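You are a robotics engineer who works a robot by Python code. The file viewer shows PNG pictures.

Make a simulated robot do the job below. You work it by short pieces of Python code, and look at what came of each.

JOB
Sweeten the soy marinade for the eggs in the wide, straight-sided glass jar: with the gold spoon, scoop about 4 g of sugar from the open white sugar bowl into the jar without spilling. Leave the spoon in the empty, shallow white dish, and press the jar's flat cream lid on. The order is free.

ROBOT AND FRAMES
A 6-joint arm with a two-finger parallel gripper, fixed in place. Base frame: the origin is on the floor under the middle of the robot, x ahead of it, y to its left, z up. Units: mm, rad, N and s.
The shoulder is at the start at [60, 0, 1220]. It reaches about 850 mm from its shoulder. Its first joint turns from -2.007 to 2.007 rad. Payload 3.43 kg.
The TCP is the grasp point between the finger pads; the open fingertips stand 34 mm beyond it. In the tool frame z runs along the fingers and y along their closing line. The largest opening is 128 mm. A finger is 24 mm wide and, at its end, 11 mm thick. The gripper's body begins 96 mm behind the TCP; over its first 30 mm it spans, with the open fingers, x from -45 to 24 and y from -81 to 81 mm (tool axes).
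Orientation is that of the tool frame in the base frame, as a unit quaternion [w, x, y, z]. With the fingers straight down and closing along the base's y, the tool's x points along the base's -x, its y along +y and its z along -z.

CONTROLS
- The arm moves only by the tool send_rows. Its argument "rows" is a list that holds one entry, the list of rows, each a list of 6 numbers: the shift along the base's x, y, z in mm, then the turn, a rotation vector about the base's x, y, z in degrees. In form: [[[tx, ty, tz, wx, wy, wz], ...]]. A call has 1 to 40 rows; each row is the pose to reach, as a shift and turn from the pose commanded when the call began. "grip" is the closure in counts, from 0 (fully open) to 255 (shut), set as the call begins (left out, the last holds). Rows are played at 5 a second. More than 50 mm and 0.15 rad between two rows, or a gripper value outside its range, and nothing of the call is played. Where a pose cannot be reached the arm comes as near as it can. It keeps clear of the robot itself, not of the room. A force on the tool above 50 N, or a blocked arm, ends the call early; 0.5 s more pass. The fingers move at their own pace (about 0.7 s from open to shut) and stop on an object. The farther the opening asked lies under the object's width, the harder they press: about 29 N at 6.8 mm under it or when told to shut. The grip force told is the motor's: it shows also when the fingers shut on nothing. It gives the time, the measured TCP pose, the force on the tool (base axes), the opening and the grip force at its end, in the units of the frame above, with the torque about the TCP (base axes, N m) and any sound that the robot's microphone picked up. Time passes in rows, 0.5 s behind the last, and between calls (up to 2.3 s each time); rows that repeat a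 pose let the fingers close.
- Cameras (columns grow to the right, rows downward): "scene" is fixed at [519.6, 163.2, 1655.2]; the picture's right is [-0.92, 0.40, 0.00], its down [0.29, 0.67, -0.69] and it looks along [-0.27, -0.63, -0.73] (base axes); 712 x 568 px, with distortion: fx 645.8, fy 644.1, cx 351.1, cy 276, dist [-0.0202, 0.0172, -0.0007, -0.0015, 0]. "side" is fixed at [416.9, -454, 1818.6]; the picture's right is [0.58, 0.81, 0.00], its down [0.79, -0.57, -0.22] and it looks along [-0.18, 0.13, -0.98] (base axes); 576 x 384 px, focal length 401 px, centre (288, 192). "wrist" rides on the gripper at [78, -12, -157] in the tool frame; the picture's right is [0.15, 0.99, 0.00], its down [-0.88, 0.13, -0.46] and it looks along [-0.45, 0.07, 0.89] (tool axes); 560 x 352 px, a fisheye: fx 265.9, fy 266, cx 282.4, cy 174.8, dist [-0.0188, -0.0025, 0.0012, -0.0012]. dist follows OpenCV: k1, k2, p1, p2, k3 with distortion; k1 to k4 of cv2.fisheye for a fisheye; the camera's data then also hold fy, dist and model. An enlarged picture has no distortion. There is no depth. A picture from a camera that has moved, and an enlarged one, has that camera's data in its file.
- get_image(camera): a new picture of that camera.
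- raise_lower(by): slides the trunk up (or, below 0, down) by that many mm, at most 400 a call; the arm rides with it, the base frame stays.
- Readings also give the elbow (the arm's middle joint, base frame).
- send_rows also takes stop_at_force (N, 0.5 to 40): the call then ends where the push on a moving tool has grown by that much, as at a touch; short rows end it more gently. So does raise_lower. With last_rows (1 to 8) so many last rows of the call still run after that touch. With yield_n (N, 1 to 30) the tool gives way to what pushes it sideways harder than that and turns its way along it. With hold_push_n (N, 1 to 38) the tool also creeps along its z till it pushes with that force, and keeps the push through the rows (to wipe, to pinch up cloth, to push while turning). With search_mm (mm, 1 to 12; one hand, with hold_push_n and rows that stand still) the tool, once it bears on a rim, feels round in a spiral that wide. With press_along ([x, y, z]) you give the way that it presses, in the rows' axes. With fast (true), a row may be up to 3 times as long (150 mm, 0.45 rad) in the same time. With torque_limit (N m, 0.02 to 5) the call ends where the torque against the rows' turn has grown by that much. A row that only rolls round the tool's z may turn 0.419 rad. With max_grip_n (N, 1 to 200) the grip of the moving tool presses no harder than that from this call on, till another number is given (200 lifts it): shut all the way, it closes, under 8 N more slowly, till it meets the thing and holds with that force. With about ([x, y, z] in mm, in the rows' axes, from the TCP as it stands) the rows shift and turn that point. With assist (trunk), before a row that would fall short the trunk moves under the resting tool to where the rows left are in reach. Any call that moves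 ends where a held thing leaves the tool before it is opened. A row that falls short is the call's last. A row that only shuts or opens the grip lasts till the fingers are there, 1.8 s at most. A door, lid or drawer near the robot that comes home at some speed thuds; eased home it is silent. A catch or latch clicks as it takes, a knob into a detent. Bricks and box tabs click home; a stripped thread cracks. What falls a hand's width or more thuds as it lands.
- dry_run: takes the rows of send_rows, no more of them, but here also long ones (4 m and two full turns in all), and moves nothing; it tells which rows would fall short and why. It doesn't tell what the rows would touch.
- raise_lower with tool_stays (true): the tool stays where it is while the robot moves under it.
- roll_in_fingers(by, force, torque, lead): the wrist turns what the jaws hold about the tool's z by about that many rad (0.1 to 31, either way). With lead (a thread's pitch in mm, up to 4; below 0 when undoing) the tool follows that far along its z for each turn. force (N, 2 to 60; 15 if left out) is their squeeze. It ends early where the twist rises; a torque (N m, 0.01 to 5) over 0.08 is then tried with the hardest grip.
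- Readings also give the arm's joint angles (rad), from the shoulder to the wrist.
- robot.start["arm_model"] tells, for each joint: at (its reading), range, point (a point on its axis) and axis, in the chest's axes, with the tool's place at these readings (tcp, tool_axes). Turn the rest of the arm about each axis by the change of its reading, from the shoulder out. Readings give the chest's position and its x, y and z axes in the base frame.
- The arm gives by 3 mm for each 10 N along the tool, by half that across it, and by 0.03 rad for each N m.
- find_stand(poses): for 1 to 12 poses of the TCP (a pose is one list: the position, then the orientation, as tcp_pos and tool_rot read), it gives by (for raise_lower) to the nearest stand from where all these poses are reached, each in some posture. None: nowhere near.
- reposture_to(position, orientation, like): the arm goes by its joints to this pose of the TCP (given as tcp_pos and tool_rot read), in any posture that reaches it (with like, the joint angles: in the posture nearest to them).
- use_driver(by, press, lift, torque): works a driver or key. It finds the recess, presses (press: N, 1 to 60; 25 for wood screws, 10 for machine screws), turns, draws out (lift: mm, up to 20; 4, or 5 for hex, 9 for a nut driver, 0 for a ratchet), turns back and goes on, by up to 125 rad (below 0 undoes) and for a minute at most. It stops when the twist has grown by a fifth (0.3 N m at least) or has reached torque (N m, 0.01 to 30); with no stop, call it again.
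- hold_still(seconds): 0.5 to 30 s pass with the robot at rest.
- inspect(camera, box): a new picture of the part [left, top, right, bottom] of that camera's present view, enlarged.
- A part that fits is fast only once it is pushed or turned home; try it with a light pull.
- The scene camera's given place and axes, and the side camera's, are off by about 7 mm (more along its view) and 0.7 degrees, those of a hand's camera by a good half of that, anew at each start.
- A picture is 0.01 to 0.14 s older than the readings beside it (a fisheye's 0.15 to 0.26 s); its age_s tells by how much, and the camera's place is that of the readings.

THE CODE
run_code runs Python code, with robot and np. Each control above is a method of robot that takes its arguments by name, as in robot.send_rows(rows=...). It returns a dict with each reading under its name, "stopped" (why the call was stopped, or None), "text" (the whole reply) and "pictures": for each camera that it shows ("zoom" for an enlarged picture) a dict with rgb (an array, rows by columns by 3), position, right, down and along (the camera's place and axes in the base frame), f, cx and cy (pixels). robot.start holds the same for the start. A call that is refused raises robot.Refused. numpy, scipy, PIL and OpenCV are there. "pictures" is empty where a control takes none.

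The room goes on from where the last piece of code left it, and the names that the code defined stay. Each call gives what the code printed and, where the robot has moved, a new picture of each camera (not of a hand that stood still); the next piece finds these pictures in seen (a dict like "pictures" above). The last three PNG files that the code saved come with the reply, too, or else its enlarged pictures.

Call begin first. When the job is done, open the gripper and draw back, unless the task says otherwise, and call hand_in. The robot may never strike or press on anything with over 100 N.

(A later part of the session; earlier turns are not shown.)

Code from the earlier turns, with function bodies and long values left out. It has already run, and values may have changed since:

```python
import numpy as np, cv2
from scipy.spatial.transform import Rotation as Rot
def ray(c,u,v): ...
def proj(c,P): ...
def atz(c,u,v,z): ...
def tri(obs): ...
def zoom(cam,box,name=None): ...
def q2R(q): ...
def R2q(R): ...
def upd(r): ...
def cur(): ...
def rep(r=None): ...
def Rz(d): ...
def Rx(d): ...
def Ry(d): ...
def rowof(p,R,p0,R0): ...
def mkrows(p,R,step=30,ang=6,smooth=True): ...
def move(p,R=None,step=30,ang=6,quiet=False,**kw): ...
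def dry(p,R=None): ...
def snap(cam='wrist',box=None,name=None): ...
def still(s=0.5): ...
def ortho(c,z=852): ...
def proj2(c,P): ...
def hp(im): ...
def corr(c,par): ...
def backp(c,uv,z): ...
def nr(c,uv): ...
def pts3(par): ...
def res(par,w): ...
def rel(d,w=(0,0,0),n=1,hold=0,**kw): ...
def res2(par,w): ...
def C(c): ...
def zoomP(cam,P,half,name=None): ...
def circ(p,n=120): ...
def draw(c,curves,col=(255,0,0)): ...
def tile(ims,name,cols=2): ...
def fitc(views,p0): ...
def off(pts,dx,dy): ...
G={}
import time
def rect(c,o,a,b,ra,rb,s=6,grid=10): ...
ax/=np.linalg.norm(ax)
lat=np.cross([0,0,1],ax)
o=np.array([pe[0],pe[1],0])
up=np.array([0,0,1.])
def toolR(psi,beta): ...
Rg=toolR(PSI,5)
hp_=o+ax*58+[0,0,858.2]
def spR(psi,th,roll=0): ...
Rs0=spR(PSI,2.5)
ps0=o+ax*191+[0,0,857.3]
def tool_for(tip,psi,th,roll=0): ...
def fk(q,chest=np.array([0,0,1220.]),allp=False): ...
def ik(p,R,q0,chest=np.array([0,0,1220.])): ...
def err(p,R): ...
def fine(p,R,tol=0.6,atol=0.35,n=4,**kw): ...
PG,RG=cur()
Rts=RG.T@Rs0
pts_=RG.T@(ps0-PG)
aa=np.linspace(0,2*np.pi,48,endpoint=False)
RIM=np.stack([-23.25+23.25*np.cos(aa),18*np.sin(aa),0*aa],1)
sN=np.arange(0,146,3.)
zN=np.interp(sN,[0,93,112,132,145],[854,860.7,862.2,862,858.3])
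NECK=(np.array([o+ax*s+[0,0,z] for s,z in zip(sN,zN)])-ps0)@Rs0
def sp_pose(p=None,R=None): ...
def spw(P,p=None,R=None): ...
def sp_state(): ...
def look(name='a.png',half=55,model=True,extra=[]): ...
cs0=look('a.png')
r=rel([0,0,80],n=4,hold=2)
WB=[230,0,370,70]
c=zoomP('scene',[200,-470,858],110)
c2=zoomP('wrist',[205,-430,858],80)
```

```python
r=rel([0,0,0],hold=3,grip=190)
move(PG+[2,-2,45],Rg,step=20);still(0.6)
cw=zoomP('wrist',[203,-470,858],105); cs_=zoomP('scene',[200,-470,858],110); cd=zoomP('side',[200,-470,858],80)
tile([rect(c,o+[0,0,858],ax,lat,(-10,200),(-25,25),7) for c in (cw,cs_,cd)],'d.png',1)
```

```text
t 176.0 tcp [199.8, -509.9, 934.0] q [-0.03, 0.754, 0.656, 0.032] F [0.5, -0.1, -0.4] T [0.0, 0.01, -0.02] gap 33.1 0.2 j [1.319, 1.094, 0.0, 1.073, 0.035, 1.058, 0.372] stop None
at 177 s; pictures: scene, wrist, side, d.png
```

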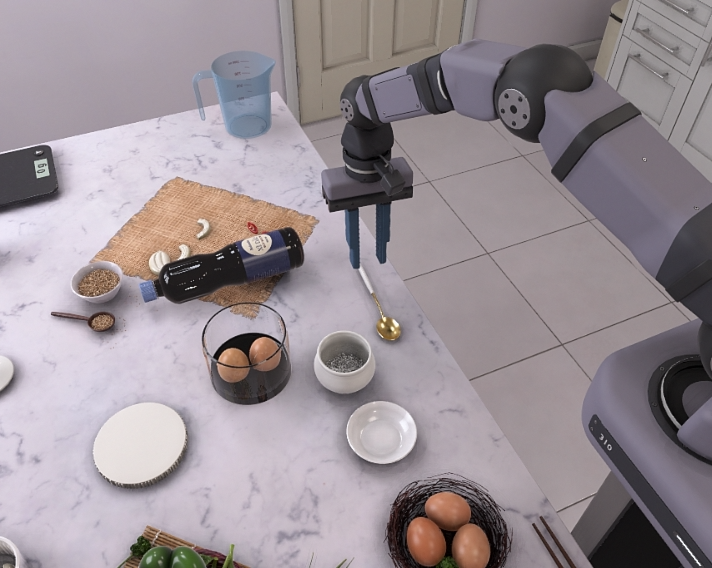

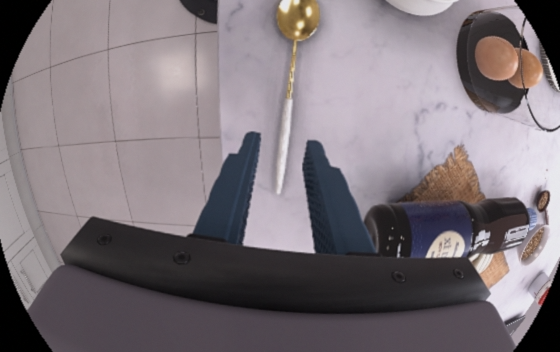

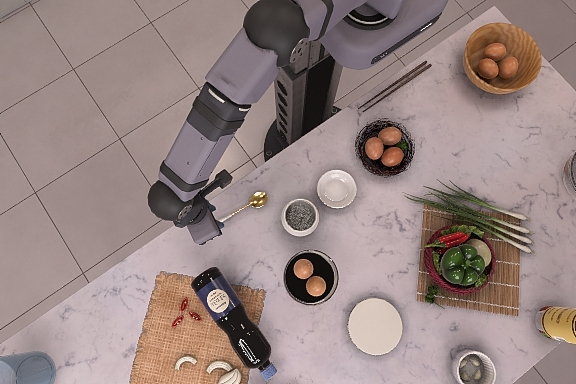

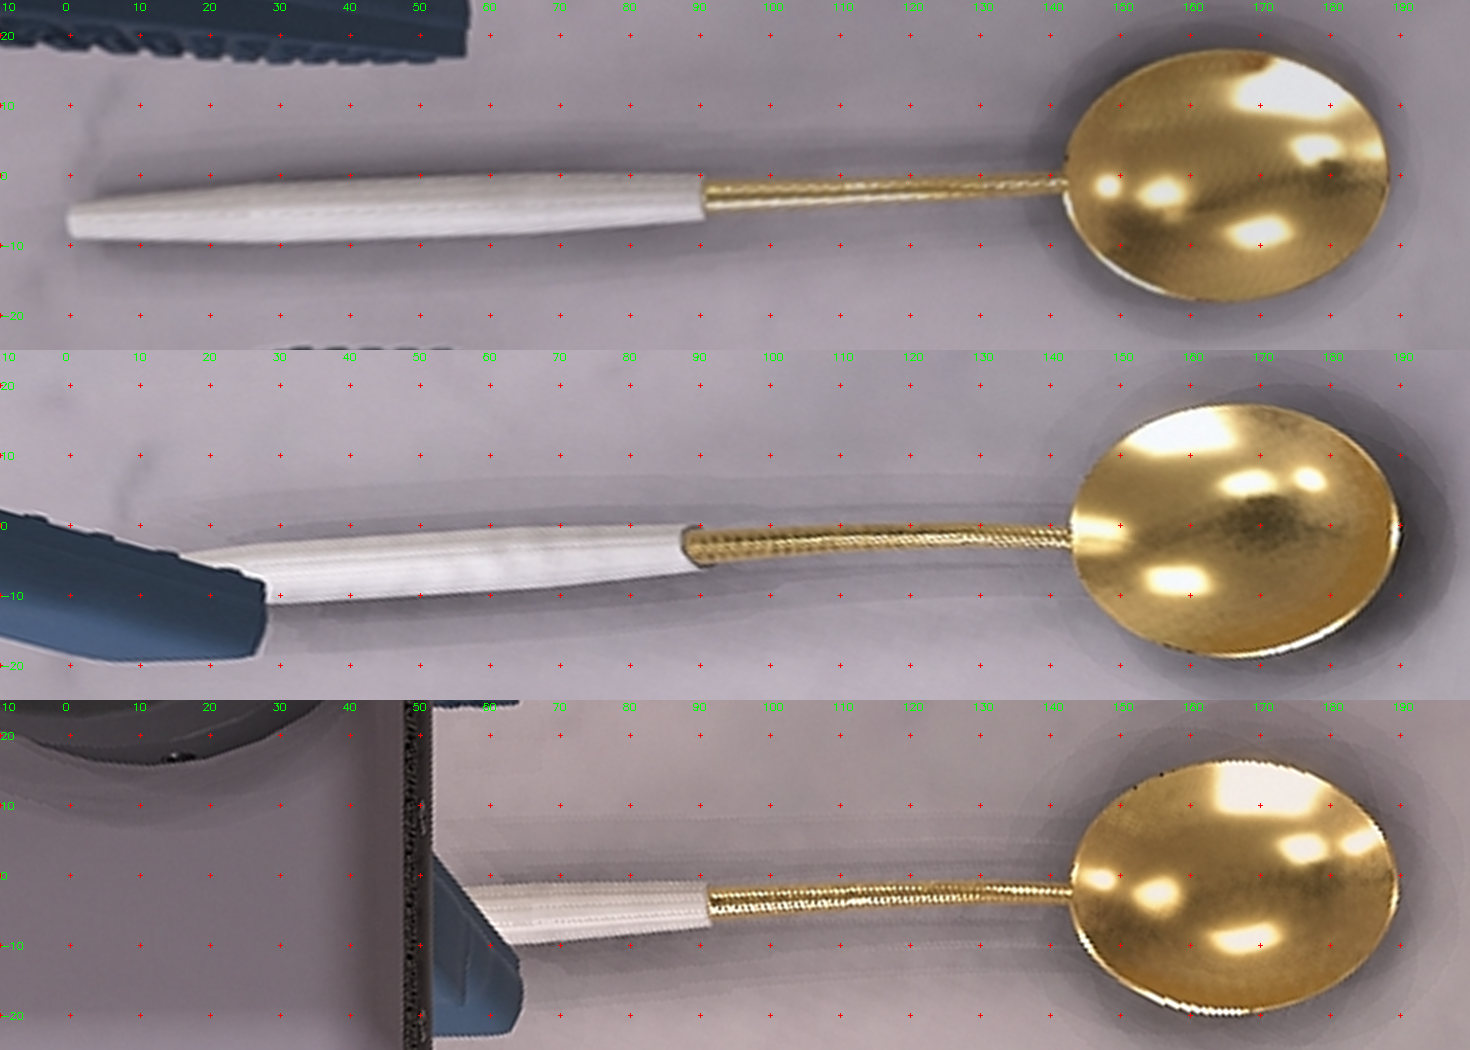

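```python
NECK0=NECK.copy()
pe2=o+ax*(-2.5)+lat*(-7.0); pt2=o+ax*188.7+lat*0.0
o=pe2.copy(); ax=(pt2-pe2)/np.linalg.norm(pt2-pe2); lat=np.cross(up,ax); PSI=np.degrees(np.arctan2(ax[1],ax[0]));print(PSI)
Rs0=spR(PSI,2.5); ps0=o+ax*191.3+[0,0,857.3]
Rg=toolR(PSI,2); hp_=o+ax*62+[0,0,858.4]
pg=o+ax*62+[0,0,852]-34*Rg[:,2];print(pg)
move(pg+[0,0,15],Rg,step=10);move(pg+[0,0,3],Rg,step=4,stop_at_force=5);fine(pg+[0,0,2.5],Rg,n=2)
for k in range(8):
    r=rel([0,0,-0.6],hold=3);print(r['tcp_pos'],r.get('mean force'))
    if r['mean force'][2]>1.0: break
r=rel([0,0,0],hold=2,grip=228);print(r['finger_gap'],r['grasp_force'],r['force'])
r=rel([0,0,0],hold=6,grip=255);rep()
PG,RG=cur();Rts=RG.T@Rs0; pts_=RG.T@(ps0-PG)
ims=[zoomP('scene',hp_+ax*55,75)]
for k in range(2):
    r=rel([0,0,4],n=2,hold=5);rep();ims.append(zoomP('scene',hp_+ax*55,75));ims[-1]['m']=[spw(RIM),spw(NECK)]
    if r['stopped']: break
r=still(3);rep();ims.append(zoomP('scene',hp_+ax*55,75));ims[-1]['m']=[spw(RIM),spw(NECK)]
ims[0]['m']=[spw(RIM,PG,RG),spw(NECK,PG,RG)]
tile([draw(c,c['m']) for c in ims],'e.png')
```

```text
84.17005273004366
[ 202.48 -504.6   885.98]
t 177.9 tcp [202.6, -503.2, 901.2] q [-0.013, 0.742, 0.67, 0.015] F [-0.1, -0.2, -1.1] T [0.02, -0.01, 0.06] gap 33.1 0.0 j [1.302, 1.1, 0.0, 1.187, 0.023, 0.892, 0.358] stop None
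t 179.2 tcp [202.6, -504.9, 887.6] q [-0.011, 0.743, 0.669, 0.012] F [0.2, -0.9, 0.5] T [0.05, 0.04, -0.01] gap 33.1 0.1 j [1.3, 1.133, 0.0, 1.166, 0.016, 0.873, 0.363] stop None
err [0.48 0.1  0.88] [ 0.05 -0.11  0.17]
[203.0, -504.8, 887.1] [0.09, -0.06, 0.13]
[203.0, -504.8, 887.2] [-0.26, -0.22, 0.22]
[202.2, -504.0, 887.5] [0.11, 0.12, -0.28]
[202.1, -505.1, 886.6] [0.06, 0.35, 0.16]
[202.0, -505.1, 886.6] [0.05, -0.13, -0.11]
[203.6, -504.8, 884.8] [-0.19, 0.22, -0.28]
[203.6, -504.7, 884.6] [-0.27, 0.38, 1.4]
14.1 0.1 [0.8, -1.1, 3.7]
t 189.6 tcp [203.3, -504.8, 884.6] q [-0.011, 0.741, 0.671, 0.013] F [0.3, 0.9, 3.4] T [-0.07, 0.03, 0.01] gap 6.1 28.9 j [1.302, 1.138, 0.0, 1.168, 0.017, 0.867, 0.356] stop None
t 191.1 tcp [202.4, -503.6, 887.5] q [-0.01, 0.741, 0.671, 0.014] F [-0.1, -0.3, -0.1] T [-0.01, 0.0, -0.01] gap 6.1 29.8 j [1.302, 1.127, 0.0, 1.178, 0.017, 0.867, 0.356] stop None
t 192.6 tcp [201.8, -504.7, 891.2] q [-0.01, 0.741, 0.671, 0.014] F [0.1, -0.5, -1.0] T [-0.04, -0.02, 0.03] gap 6.1 28.7 j [1.302, 1.119, 0.0, 1.18, 0.017, 0.874, 0.356] stop None
t 195.6 tcp [201.8, -504.7, 891.2] q [-0.01, 0.741, 0.671, 0.014] F [-0.4, -0.7, -0.5] T [-0.03, 0.01, 0.0] gap 6.1 29.0 j [1.302, 1.119, 0.0, 1.182, 0.017, 0.874, 0.356] stop None
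at 196 s; pictures: scene, wrist, side, e.png
```

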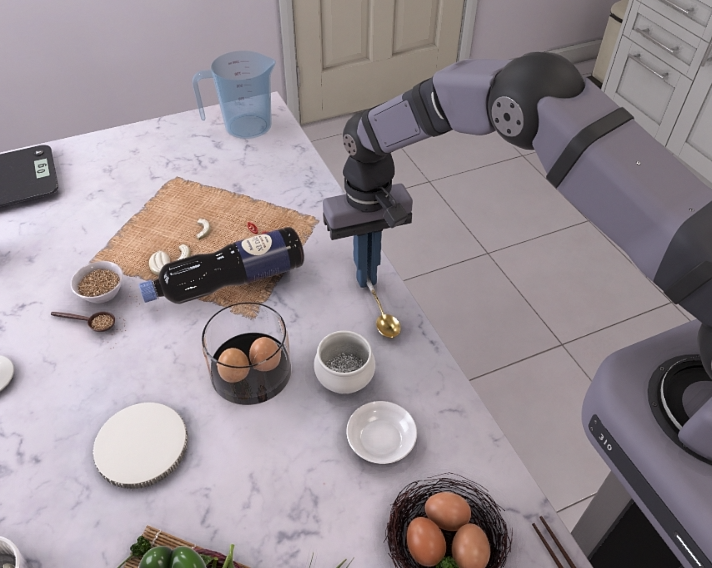

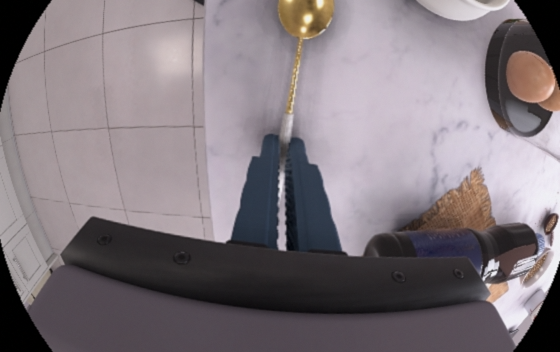

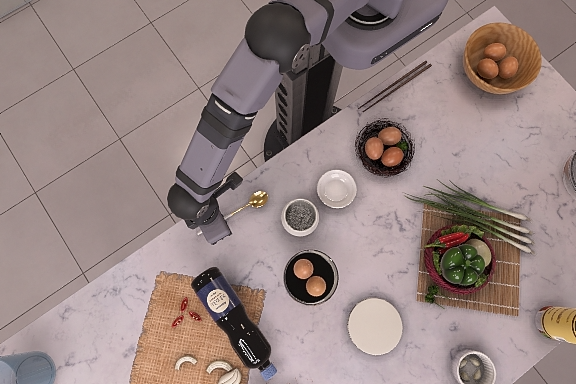

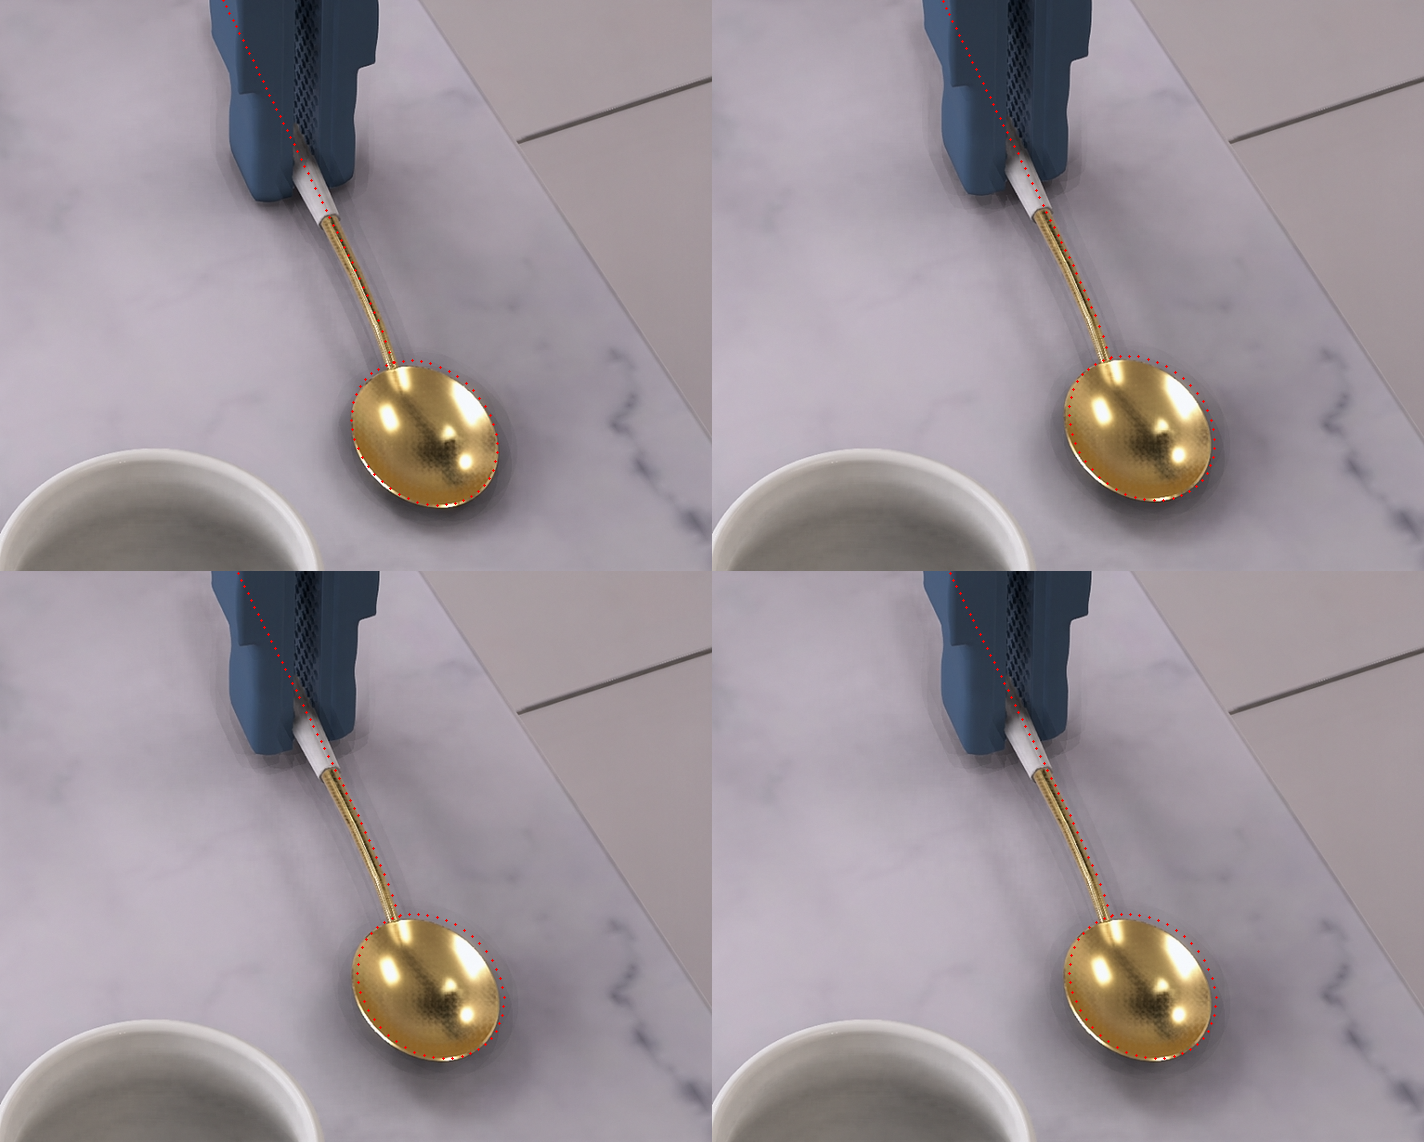

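```python
WB=[230,0,370,140]
w0=snap('wrist',WB)
def shift(a,b):
    out=[]
    ga,gb=[cv2.cvtColor(x['rgb'],cv2.COLOR_RGB2HSV)[...,1].astype(np.float32) for x in (a,b)]
    for g in (ga,gb):
        m=g>90; m[430:]=0; ys,xs=np.nonzero(m); out.append([xs.mean(),ys.mean(),m.sum()])
    return np.array(out[1])-out[0]
r=still(15);rep();w1=snap('wrist',WB);print(shift(w0,w1))
rows=[[0,0,z,0,0,0] for z in (15,15,0,0,15,15,0,0,15,15,5,5)]
r=upd(robot.send_rows(rows=[rows]));rep();w2=snap('wrist',WB);print(shift(w0,w2))
tile([w0['rgb'],w1['rgb'],w2['rgb']],'f.png',3)
```

```text
t 210.6 tcp [201.8, -504.8, 891.2] q [-0.01, 0.741, 0.671, 0.014] F [0.1, -0.6, -0.5] T [-0.01, 0.02, 0.03] gap 6.1 29.2 j [1.302, 1.119, 0.0, 1.182, 0.017, 0.874, 0.356] stop None
[  0.01  -0.04 -13.  ]
t 213.4 tcp [202.1, -504.3, 896.5] q [-0.011, 0.741, 0.672, 0.012] F [-0.4, -0.5, 0.3] T [-0.03, -0.02, -0.01] gap 6.1 29.1 j [1.304, 1.107, 0.0, 1.189, 0.017, 0.88, 0.354] stop None
[  0.2    0.22 -86.  ]
at 213 s; pictures: scene, wrist, side, f.png
```

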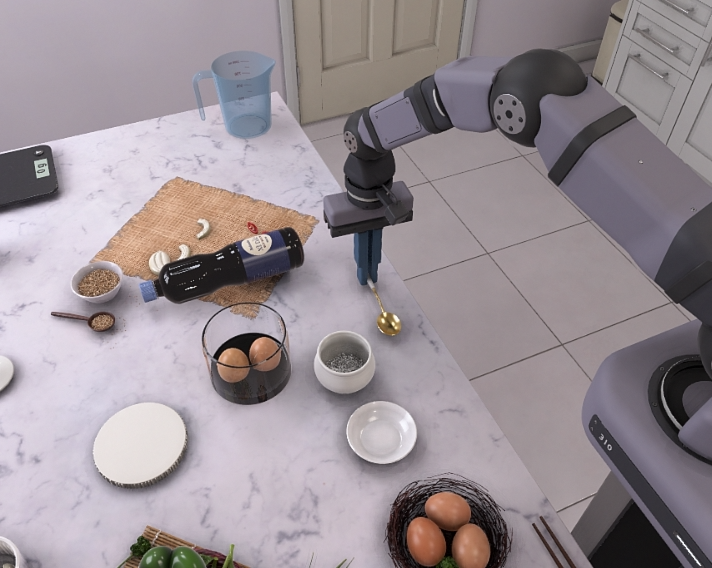

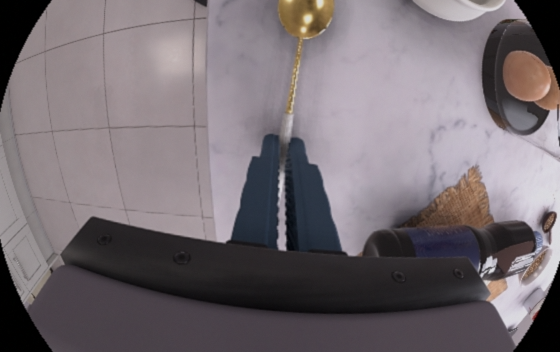

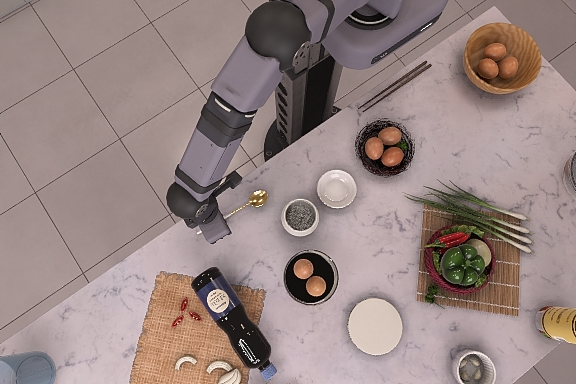

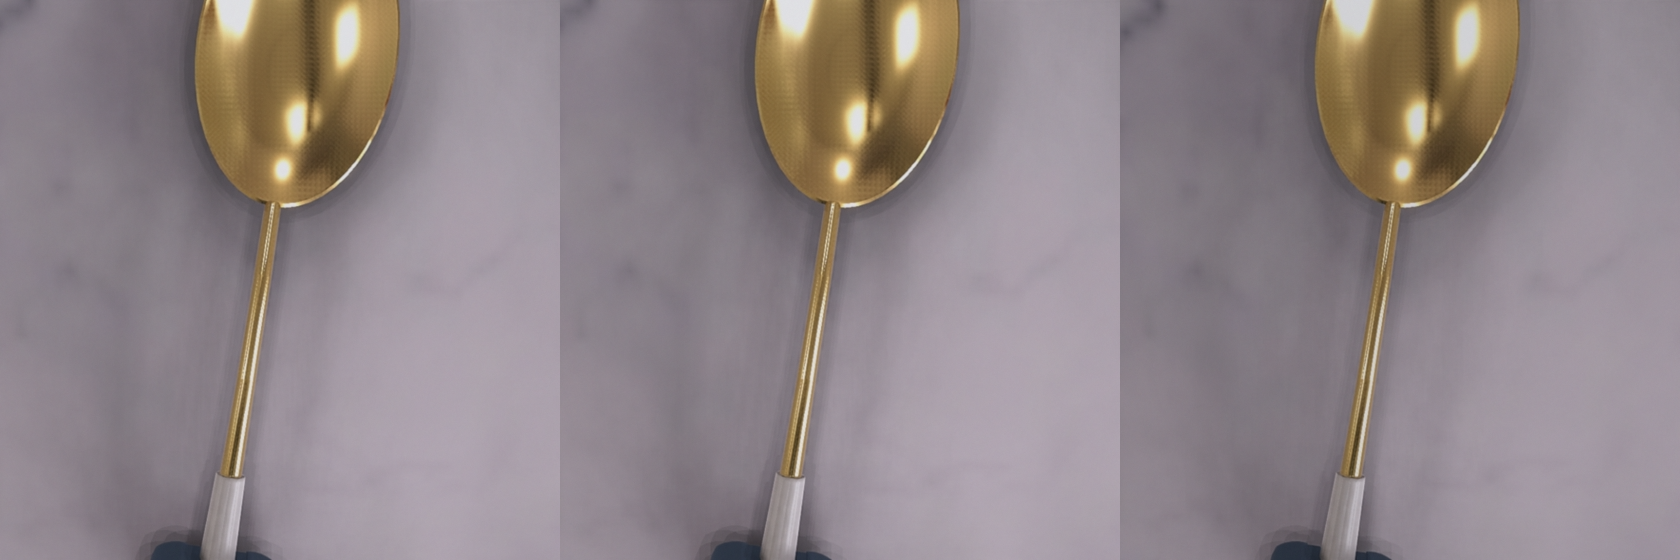

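```python
Fm=[];Tm=[]
t0=time.time()
for k in range(240):
    r=still(0.5);Fm.append(r['mean force']);Tm.append(r['torque'])
Fm=np.array(Fm);Tm=np.array(Tm)
print(Fm.mean(0).round(3).tolist(),(Fm.std(0)/np.sqrt(len(Fm))).round(3).tolist(),Tm.mean(0).round(4).tolist(),(Tm.std(0)/np.sqrt(len(Tm))).round(4).tolist(),time.time()-t0)
print('lever',-(Tm.mean(0)@lat)/Fm.mean(0)[2]*1000)
w3=snap('wrist',WB);print(shift(w0,w3));rep()
```

```text
[-0.005, 0.007, -0.31] [0.014, 0.014, 0.015] [-0.0197, 0.0, 0.0004] [0.0012, 0.0013, 0.0014] 116.27328705787659
lever 63.050110846359765
[  0.02   0.23 -78.  ]
t 335.8 tcp [202.1, -504.2, 896.4] q [-0.011, 0.74, 0.672, 0.014] F [-0.1, 0.9, 0.1] T [-0.03, 0.0, 0.0] gap 6.1 29.1 j [1.304, 1.107, 0.0, 1.189, 0.017, 0.88, 0.354] stop None
at 336 s; pictures: scene, wrist, side, 450_zoom.png
```

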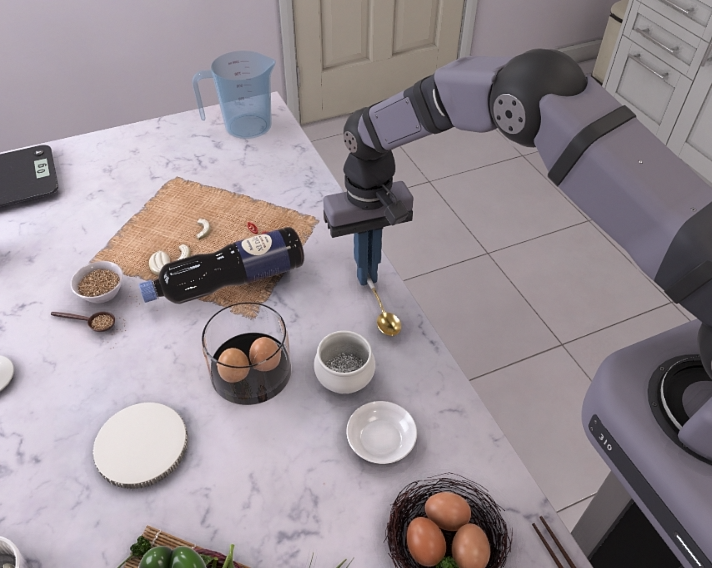

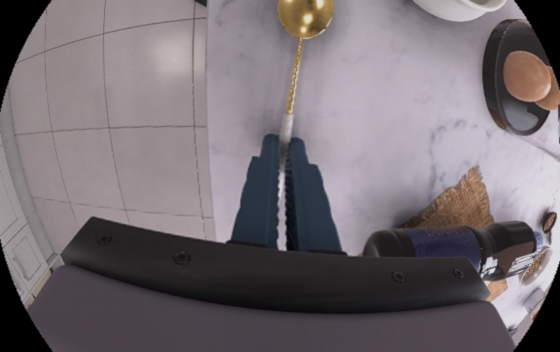

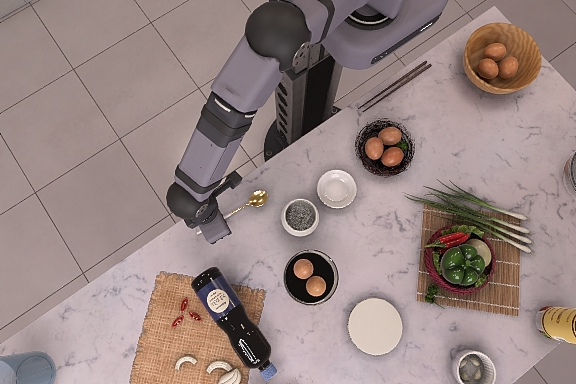

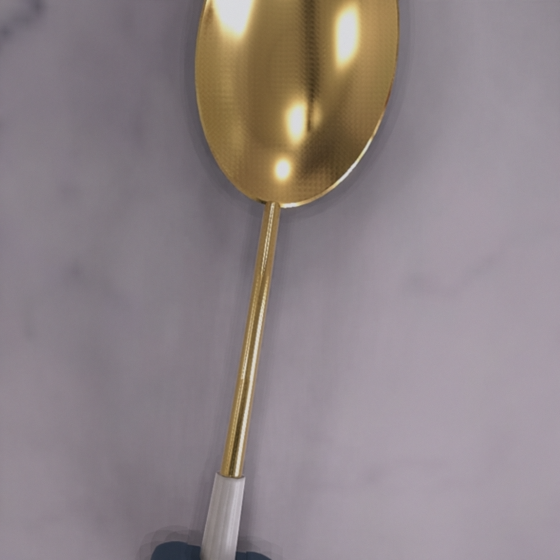

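```python
DC=np.array([305.4,-229.1,0])
def hv(psi): return np.array([np.cos(np.radians(psi)),np.sin(np.radians(psi)),0])
def smove(tip,psi,th,roll=0,step=10,ang=2.5,quiet=False,**kw):
    p,R=tool_for(tip,psi,th,roll); r=move(p,R,step,ang,quiet=True,**kw)
    if not quiet or r['stopped']: print('spoon',*sp_state(),'gap',r['finger_gap'],r['grasp_force'],'F',r['force'],r['stopped'])
    return r
print(sp_state())
r=smove([215,-255,880],84,2.5)
assert not r['stopped']
r=smove([235,-235,893],75,5)
assert not r['stopped']
r=smove(DC+hv(30)*30+[0,0,890],30,10.4,ang=2)
assert not r['stopped']
r=smove(DC+hv(30)*30+[0,0,868],30,10.4,step=4)
still(0.6);print(sp_state())
cs=look('g.png',half=70,extra=[circ(G['dishb'][0],40)]);print(shift(w0,snap('wrist',WB)))
```

```text
(array([ 214.21, -374.12,  869.29]), array([84.33,  2.41, -0.08]))
spoon [ 214.47 -254.86  879.6 ] [84.33  2.5  -0.  ] gap 6.1 28.6 F [-1.0, -0.3, 0.2] None
spoon [ 235.11 -234.68  893.49] [74.72  4.84 -0.07] gap 6.1 28.8 F [0.1, 0.4, -0.9] None
spoon [ 331.81 -215.05  891.17] [30.04 10.37  0.1 ] gap 6.1 29.1 F [0.6, 0.4, -1.0] None
spoon [ 332.01 -214.15  869.47] [30.04 10.37  0.1 ] gap 6.1 28.9 F [-0.5, 0.4, -0.2] None
(array([ 331.81, -213.95,  869.27]), array([30.04, 10.37,  0.1 ]))
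[    3.83     4.3  -1929.  ]
at 347 s; pictures: scene, wrist, side
```

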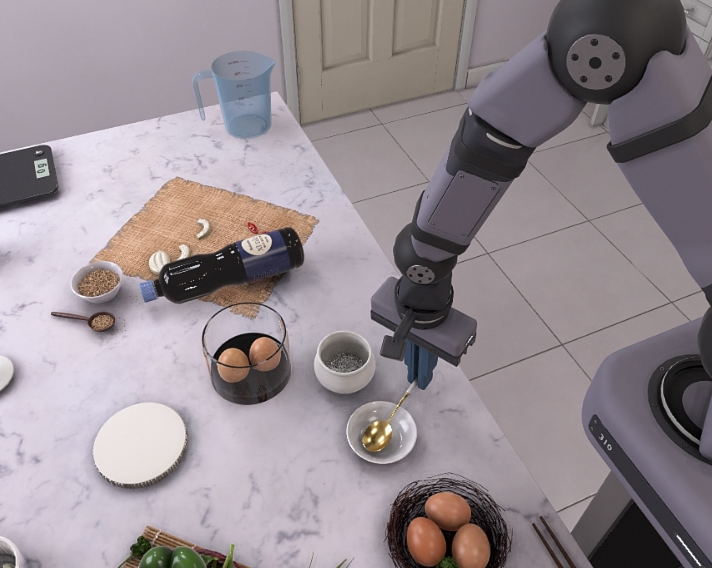

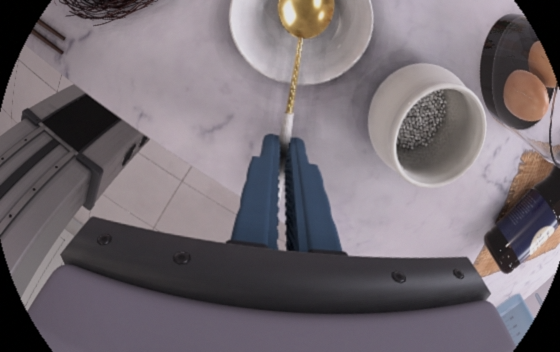

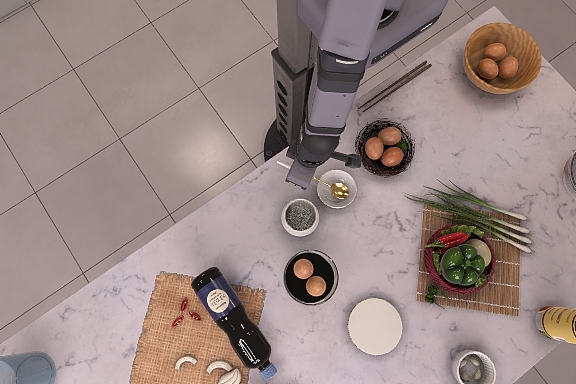

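```python
def look(name='a.png',half=55,model=True,extra=[],wb=None):
    cen=spw(np.array([[-30.,0,0]]))[0]
    cs=[zoomP('scene',cen,half),zoomP('side',cen,half),C(snap('wrist',wb or WB))]
    tile([draw(c,[spw(RIM),spw(NECK)]+extra) if model else c['rgb'] for c in cs],name,2);return cs
r=rel([0,0,-4],n=2,hold=3);print(sp_state(),r['mean force'])
for k in range(14):
    r=rel([0,0,-0.7],hold=8);print(sp_state()[0],r['mean force'],r['torque'])
    if r['mean force'][2]>0.25 or r['stopped']: break
cs=look('g.png',half=70,extra=[circ(G['dishb'][0],40)])
```

```text
(array([ 331.01, -213.25,  864.57]), array([30.04, 10.37,  0.1 ])) [0.46, -0.33, -0.15]
[ 330.91 -213.25  864.67] [0.05, -0.05, -0.39] [-0.01, 0.02, -0.01]
[ 331.24 -214.27  862.14] [0.03, -0.04, 0.99] [0.05, -0.02, 0.02]
at 352 s; pictures: scene, wrist, side, g.png
```

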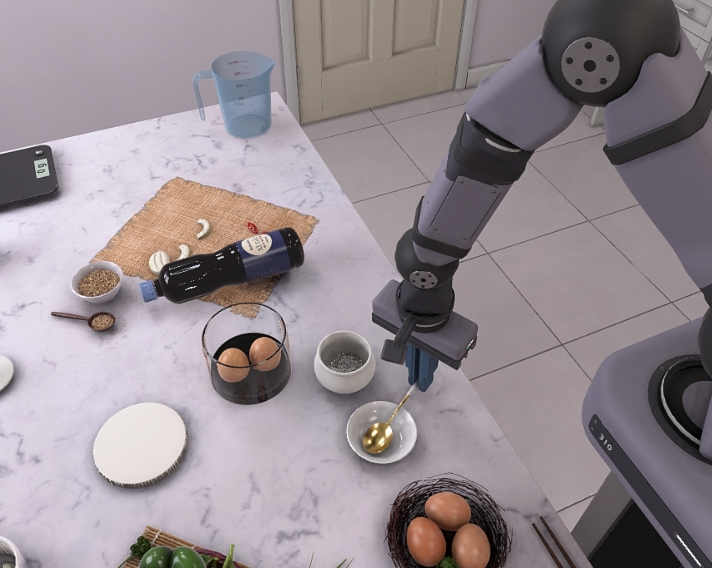

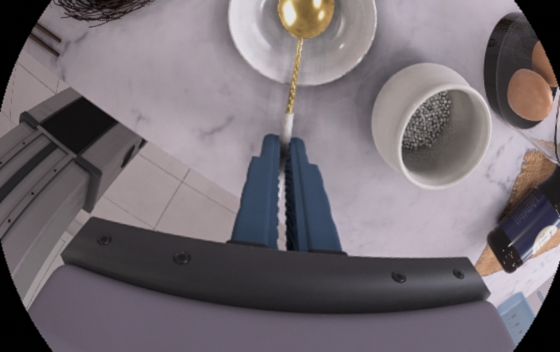

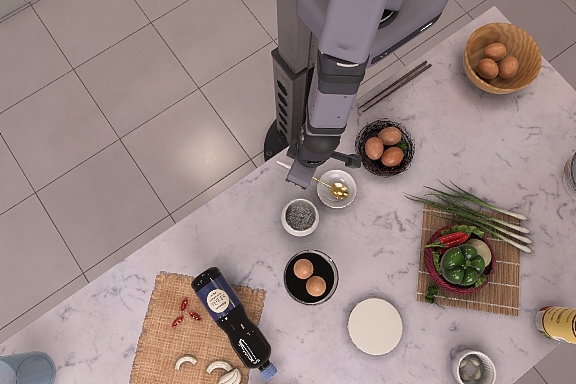

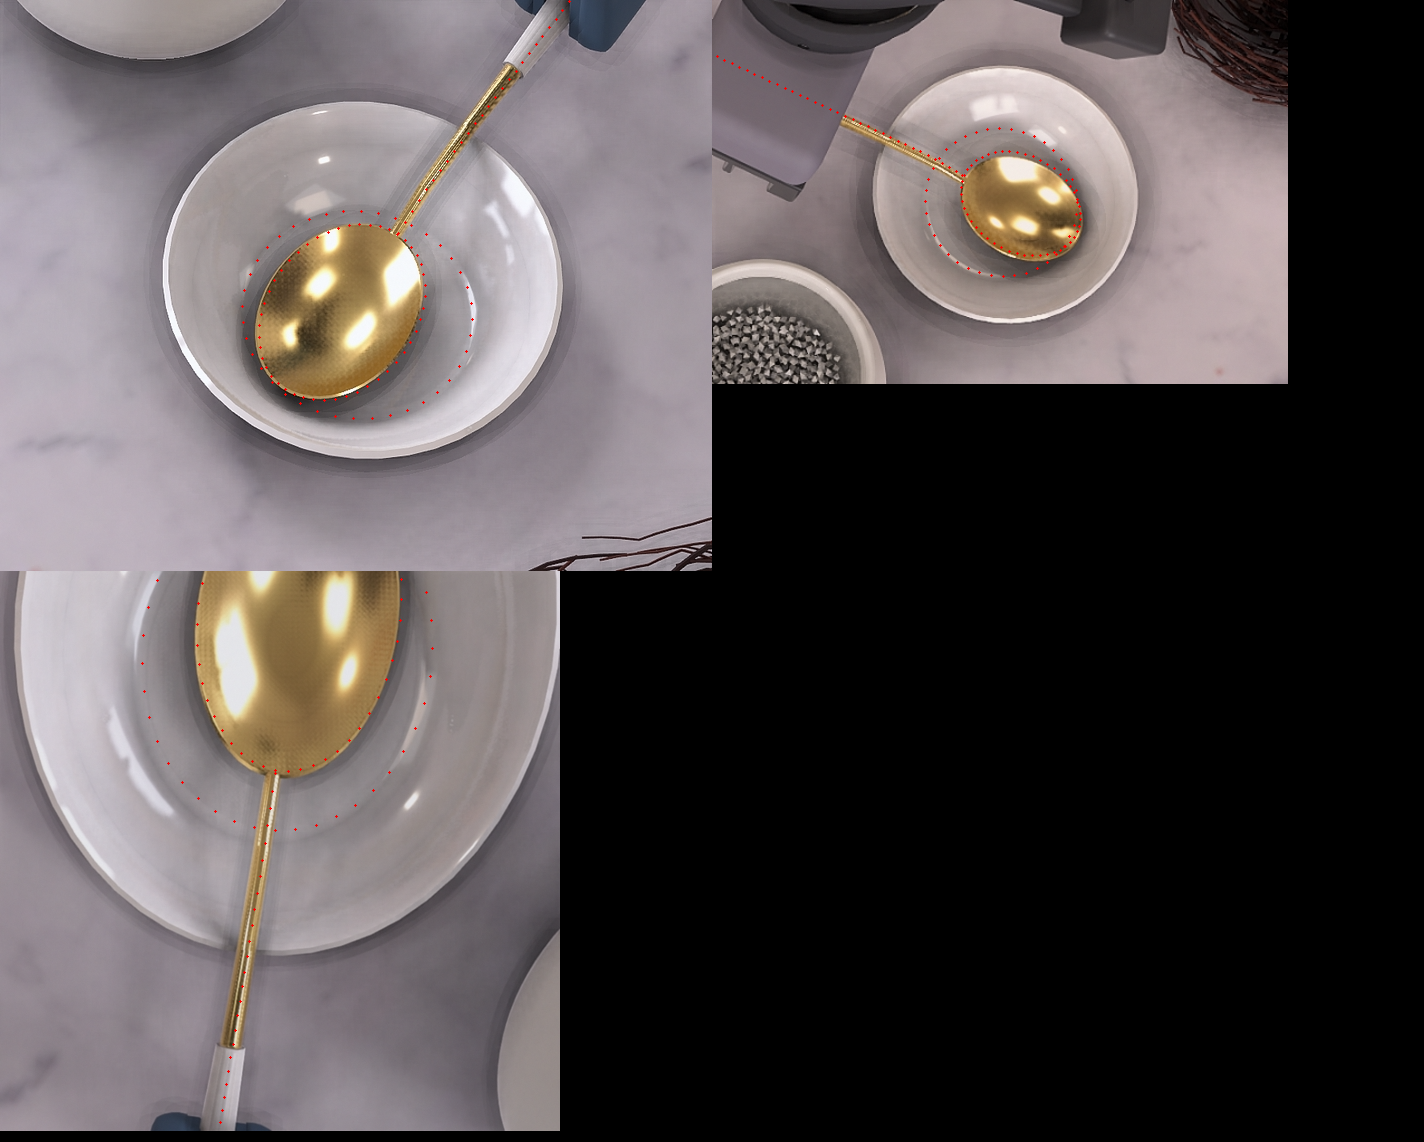

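```python
P1,R1=cur(); tipD,RsD=sp_pose()
r=rel([0,0,0],hold=6,grip=232);rep()
r=rel([0,0,0],hold=6,grip=195);rep();print(r['text'].split('\n')[-1])
cs=look('g.png',half=70)
```

```text
t 353.9 tcp [221.5, -277.8, 906.2] q [0.016, 0.965, 0.256, -0.053] F [0.5, 0.4, 0.1] T [0.0, 0.0, -0.06] gap 11.8 0.0 j [0.956, 0.635, 0.0, 2.229, -0.368, 0.304, 2.019] stop None
t 355.7 tcp [221.5, -277.8, 906.2] q [0.016, 0.965, 0.256, -0.053] F [0.1, -0.7, 0.0] T [-0.03, 0.03, 0.01] gap 29.4 0.1 j [0.956, 0.635, 0.0, 2.229, -0.368, 0.304, 2.019] stop None
chest axes: [[1.0, 0.0, 0.0], [0.0, 1.0, 0.0], [0.0, 0.0, 1.0]]
at 356 s; pictures: scene, wrist, side, g.png
```

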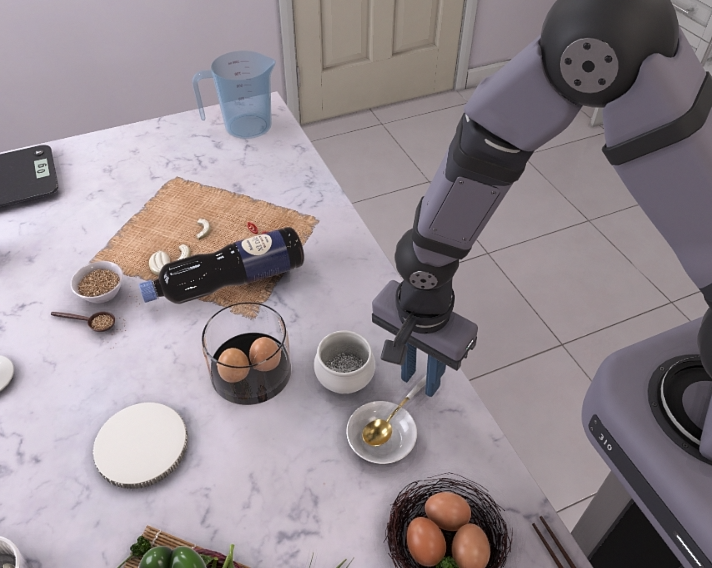

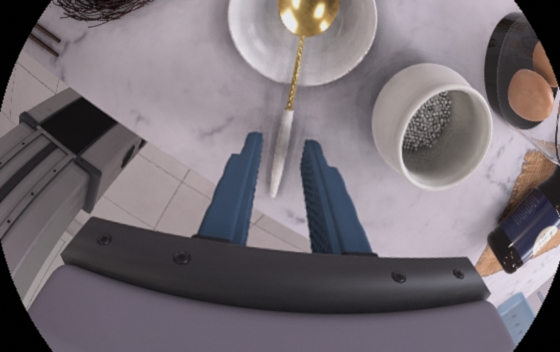

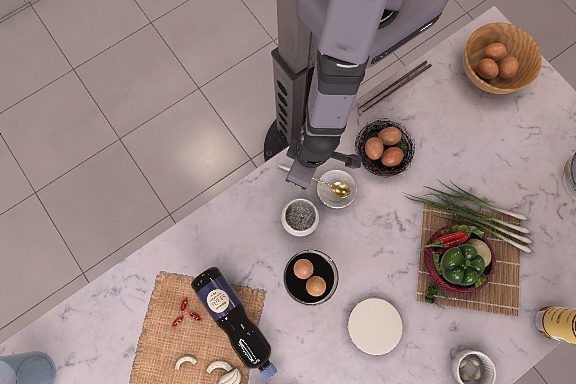

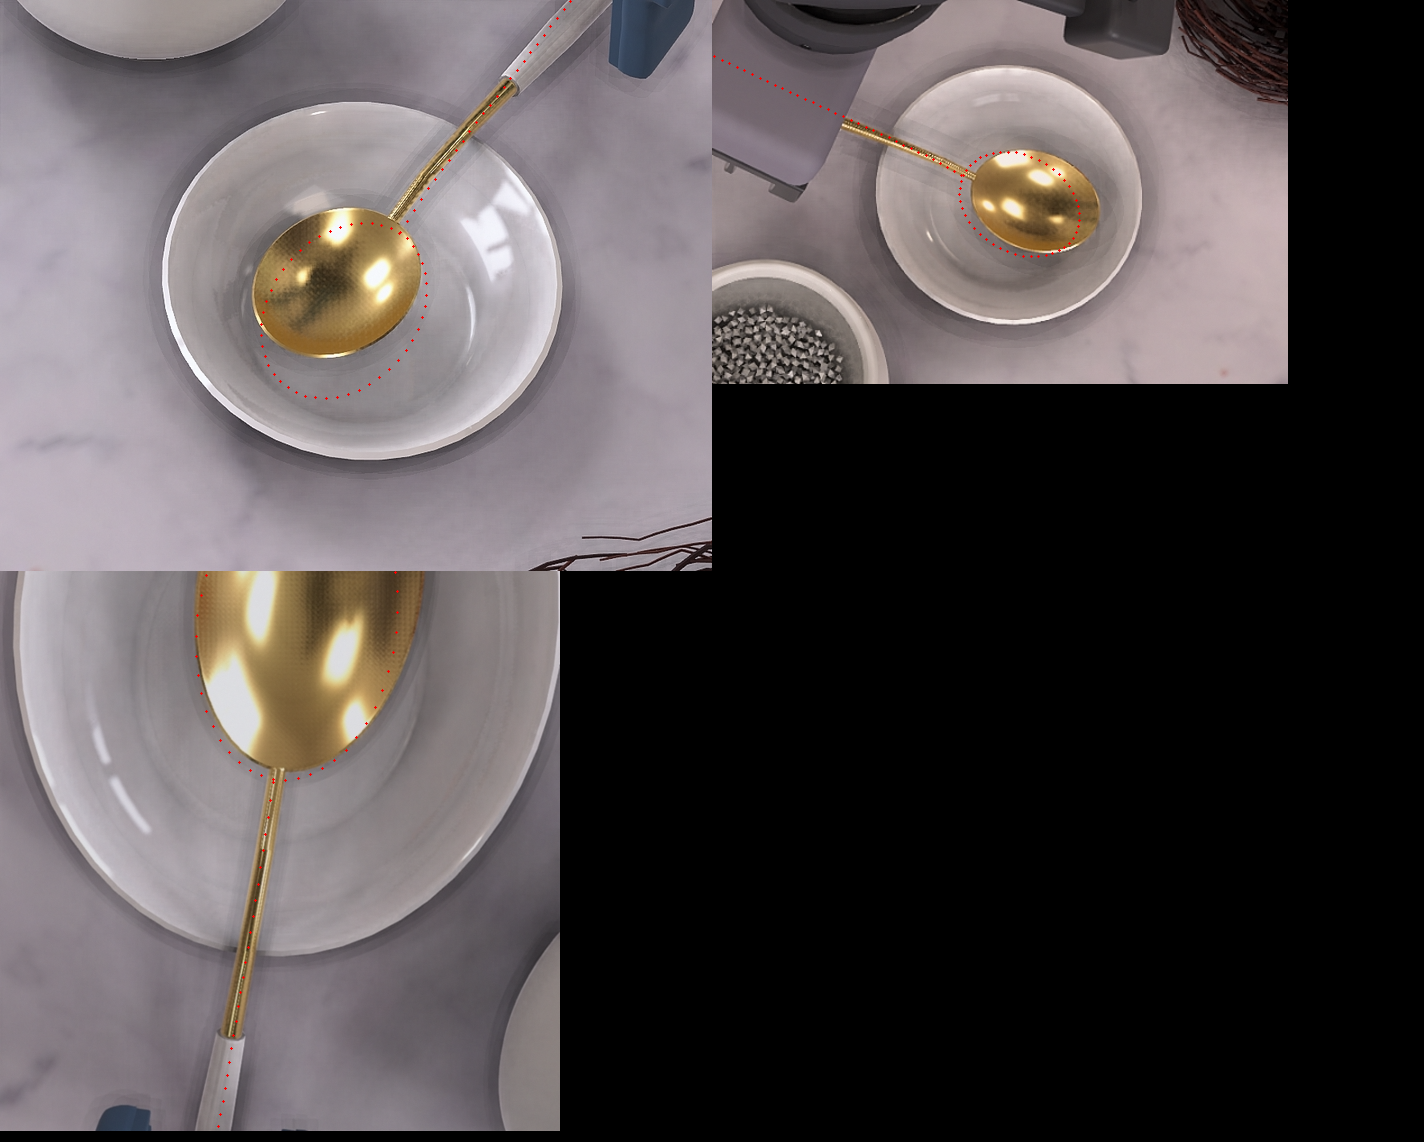

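```python
r=rel([0,0,45],n=3)
move(cur()[0]+[0,0,0],toolR(30,15),quiet=True);still(0.6);rep()
cen=tipD-hv(30)*90+[0,0,10]
vs=[zoomP('scene',cen,95),zoomP('side',cen,80),zoomP('wrist',cen,105),zoomP('scene',tipD-hv(30)*25+[0,0,15],45)]
tile([c['rgb'] for c in vs],'g.png')
```

```text
t 358.6 tcp [223.8, -276.8, 953.3] q [-0.035, 0.956, 0.26, 0.129] F [0.4, 0.1, 0.4] T [-0.01, -0.01, 0.01] gap 29.4 0.0 j [1.243, 0.518, 0.0, 2.224, 0.55, 0.518, 0.873] stop None
at 359 s; pictures: scene, wrist, side, g.png
```

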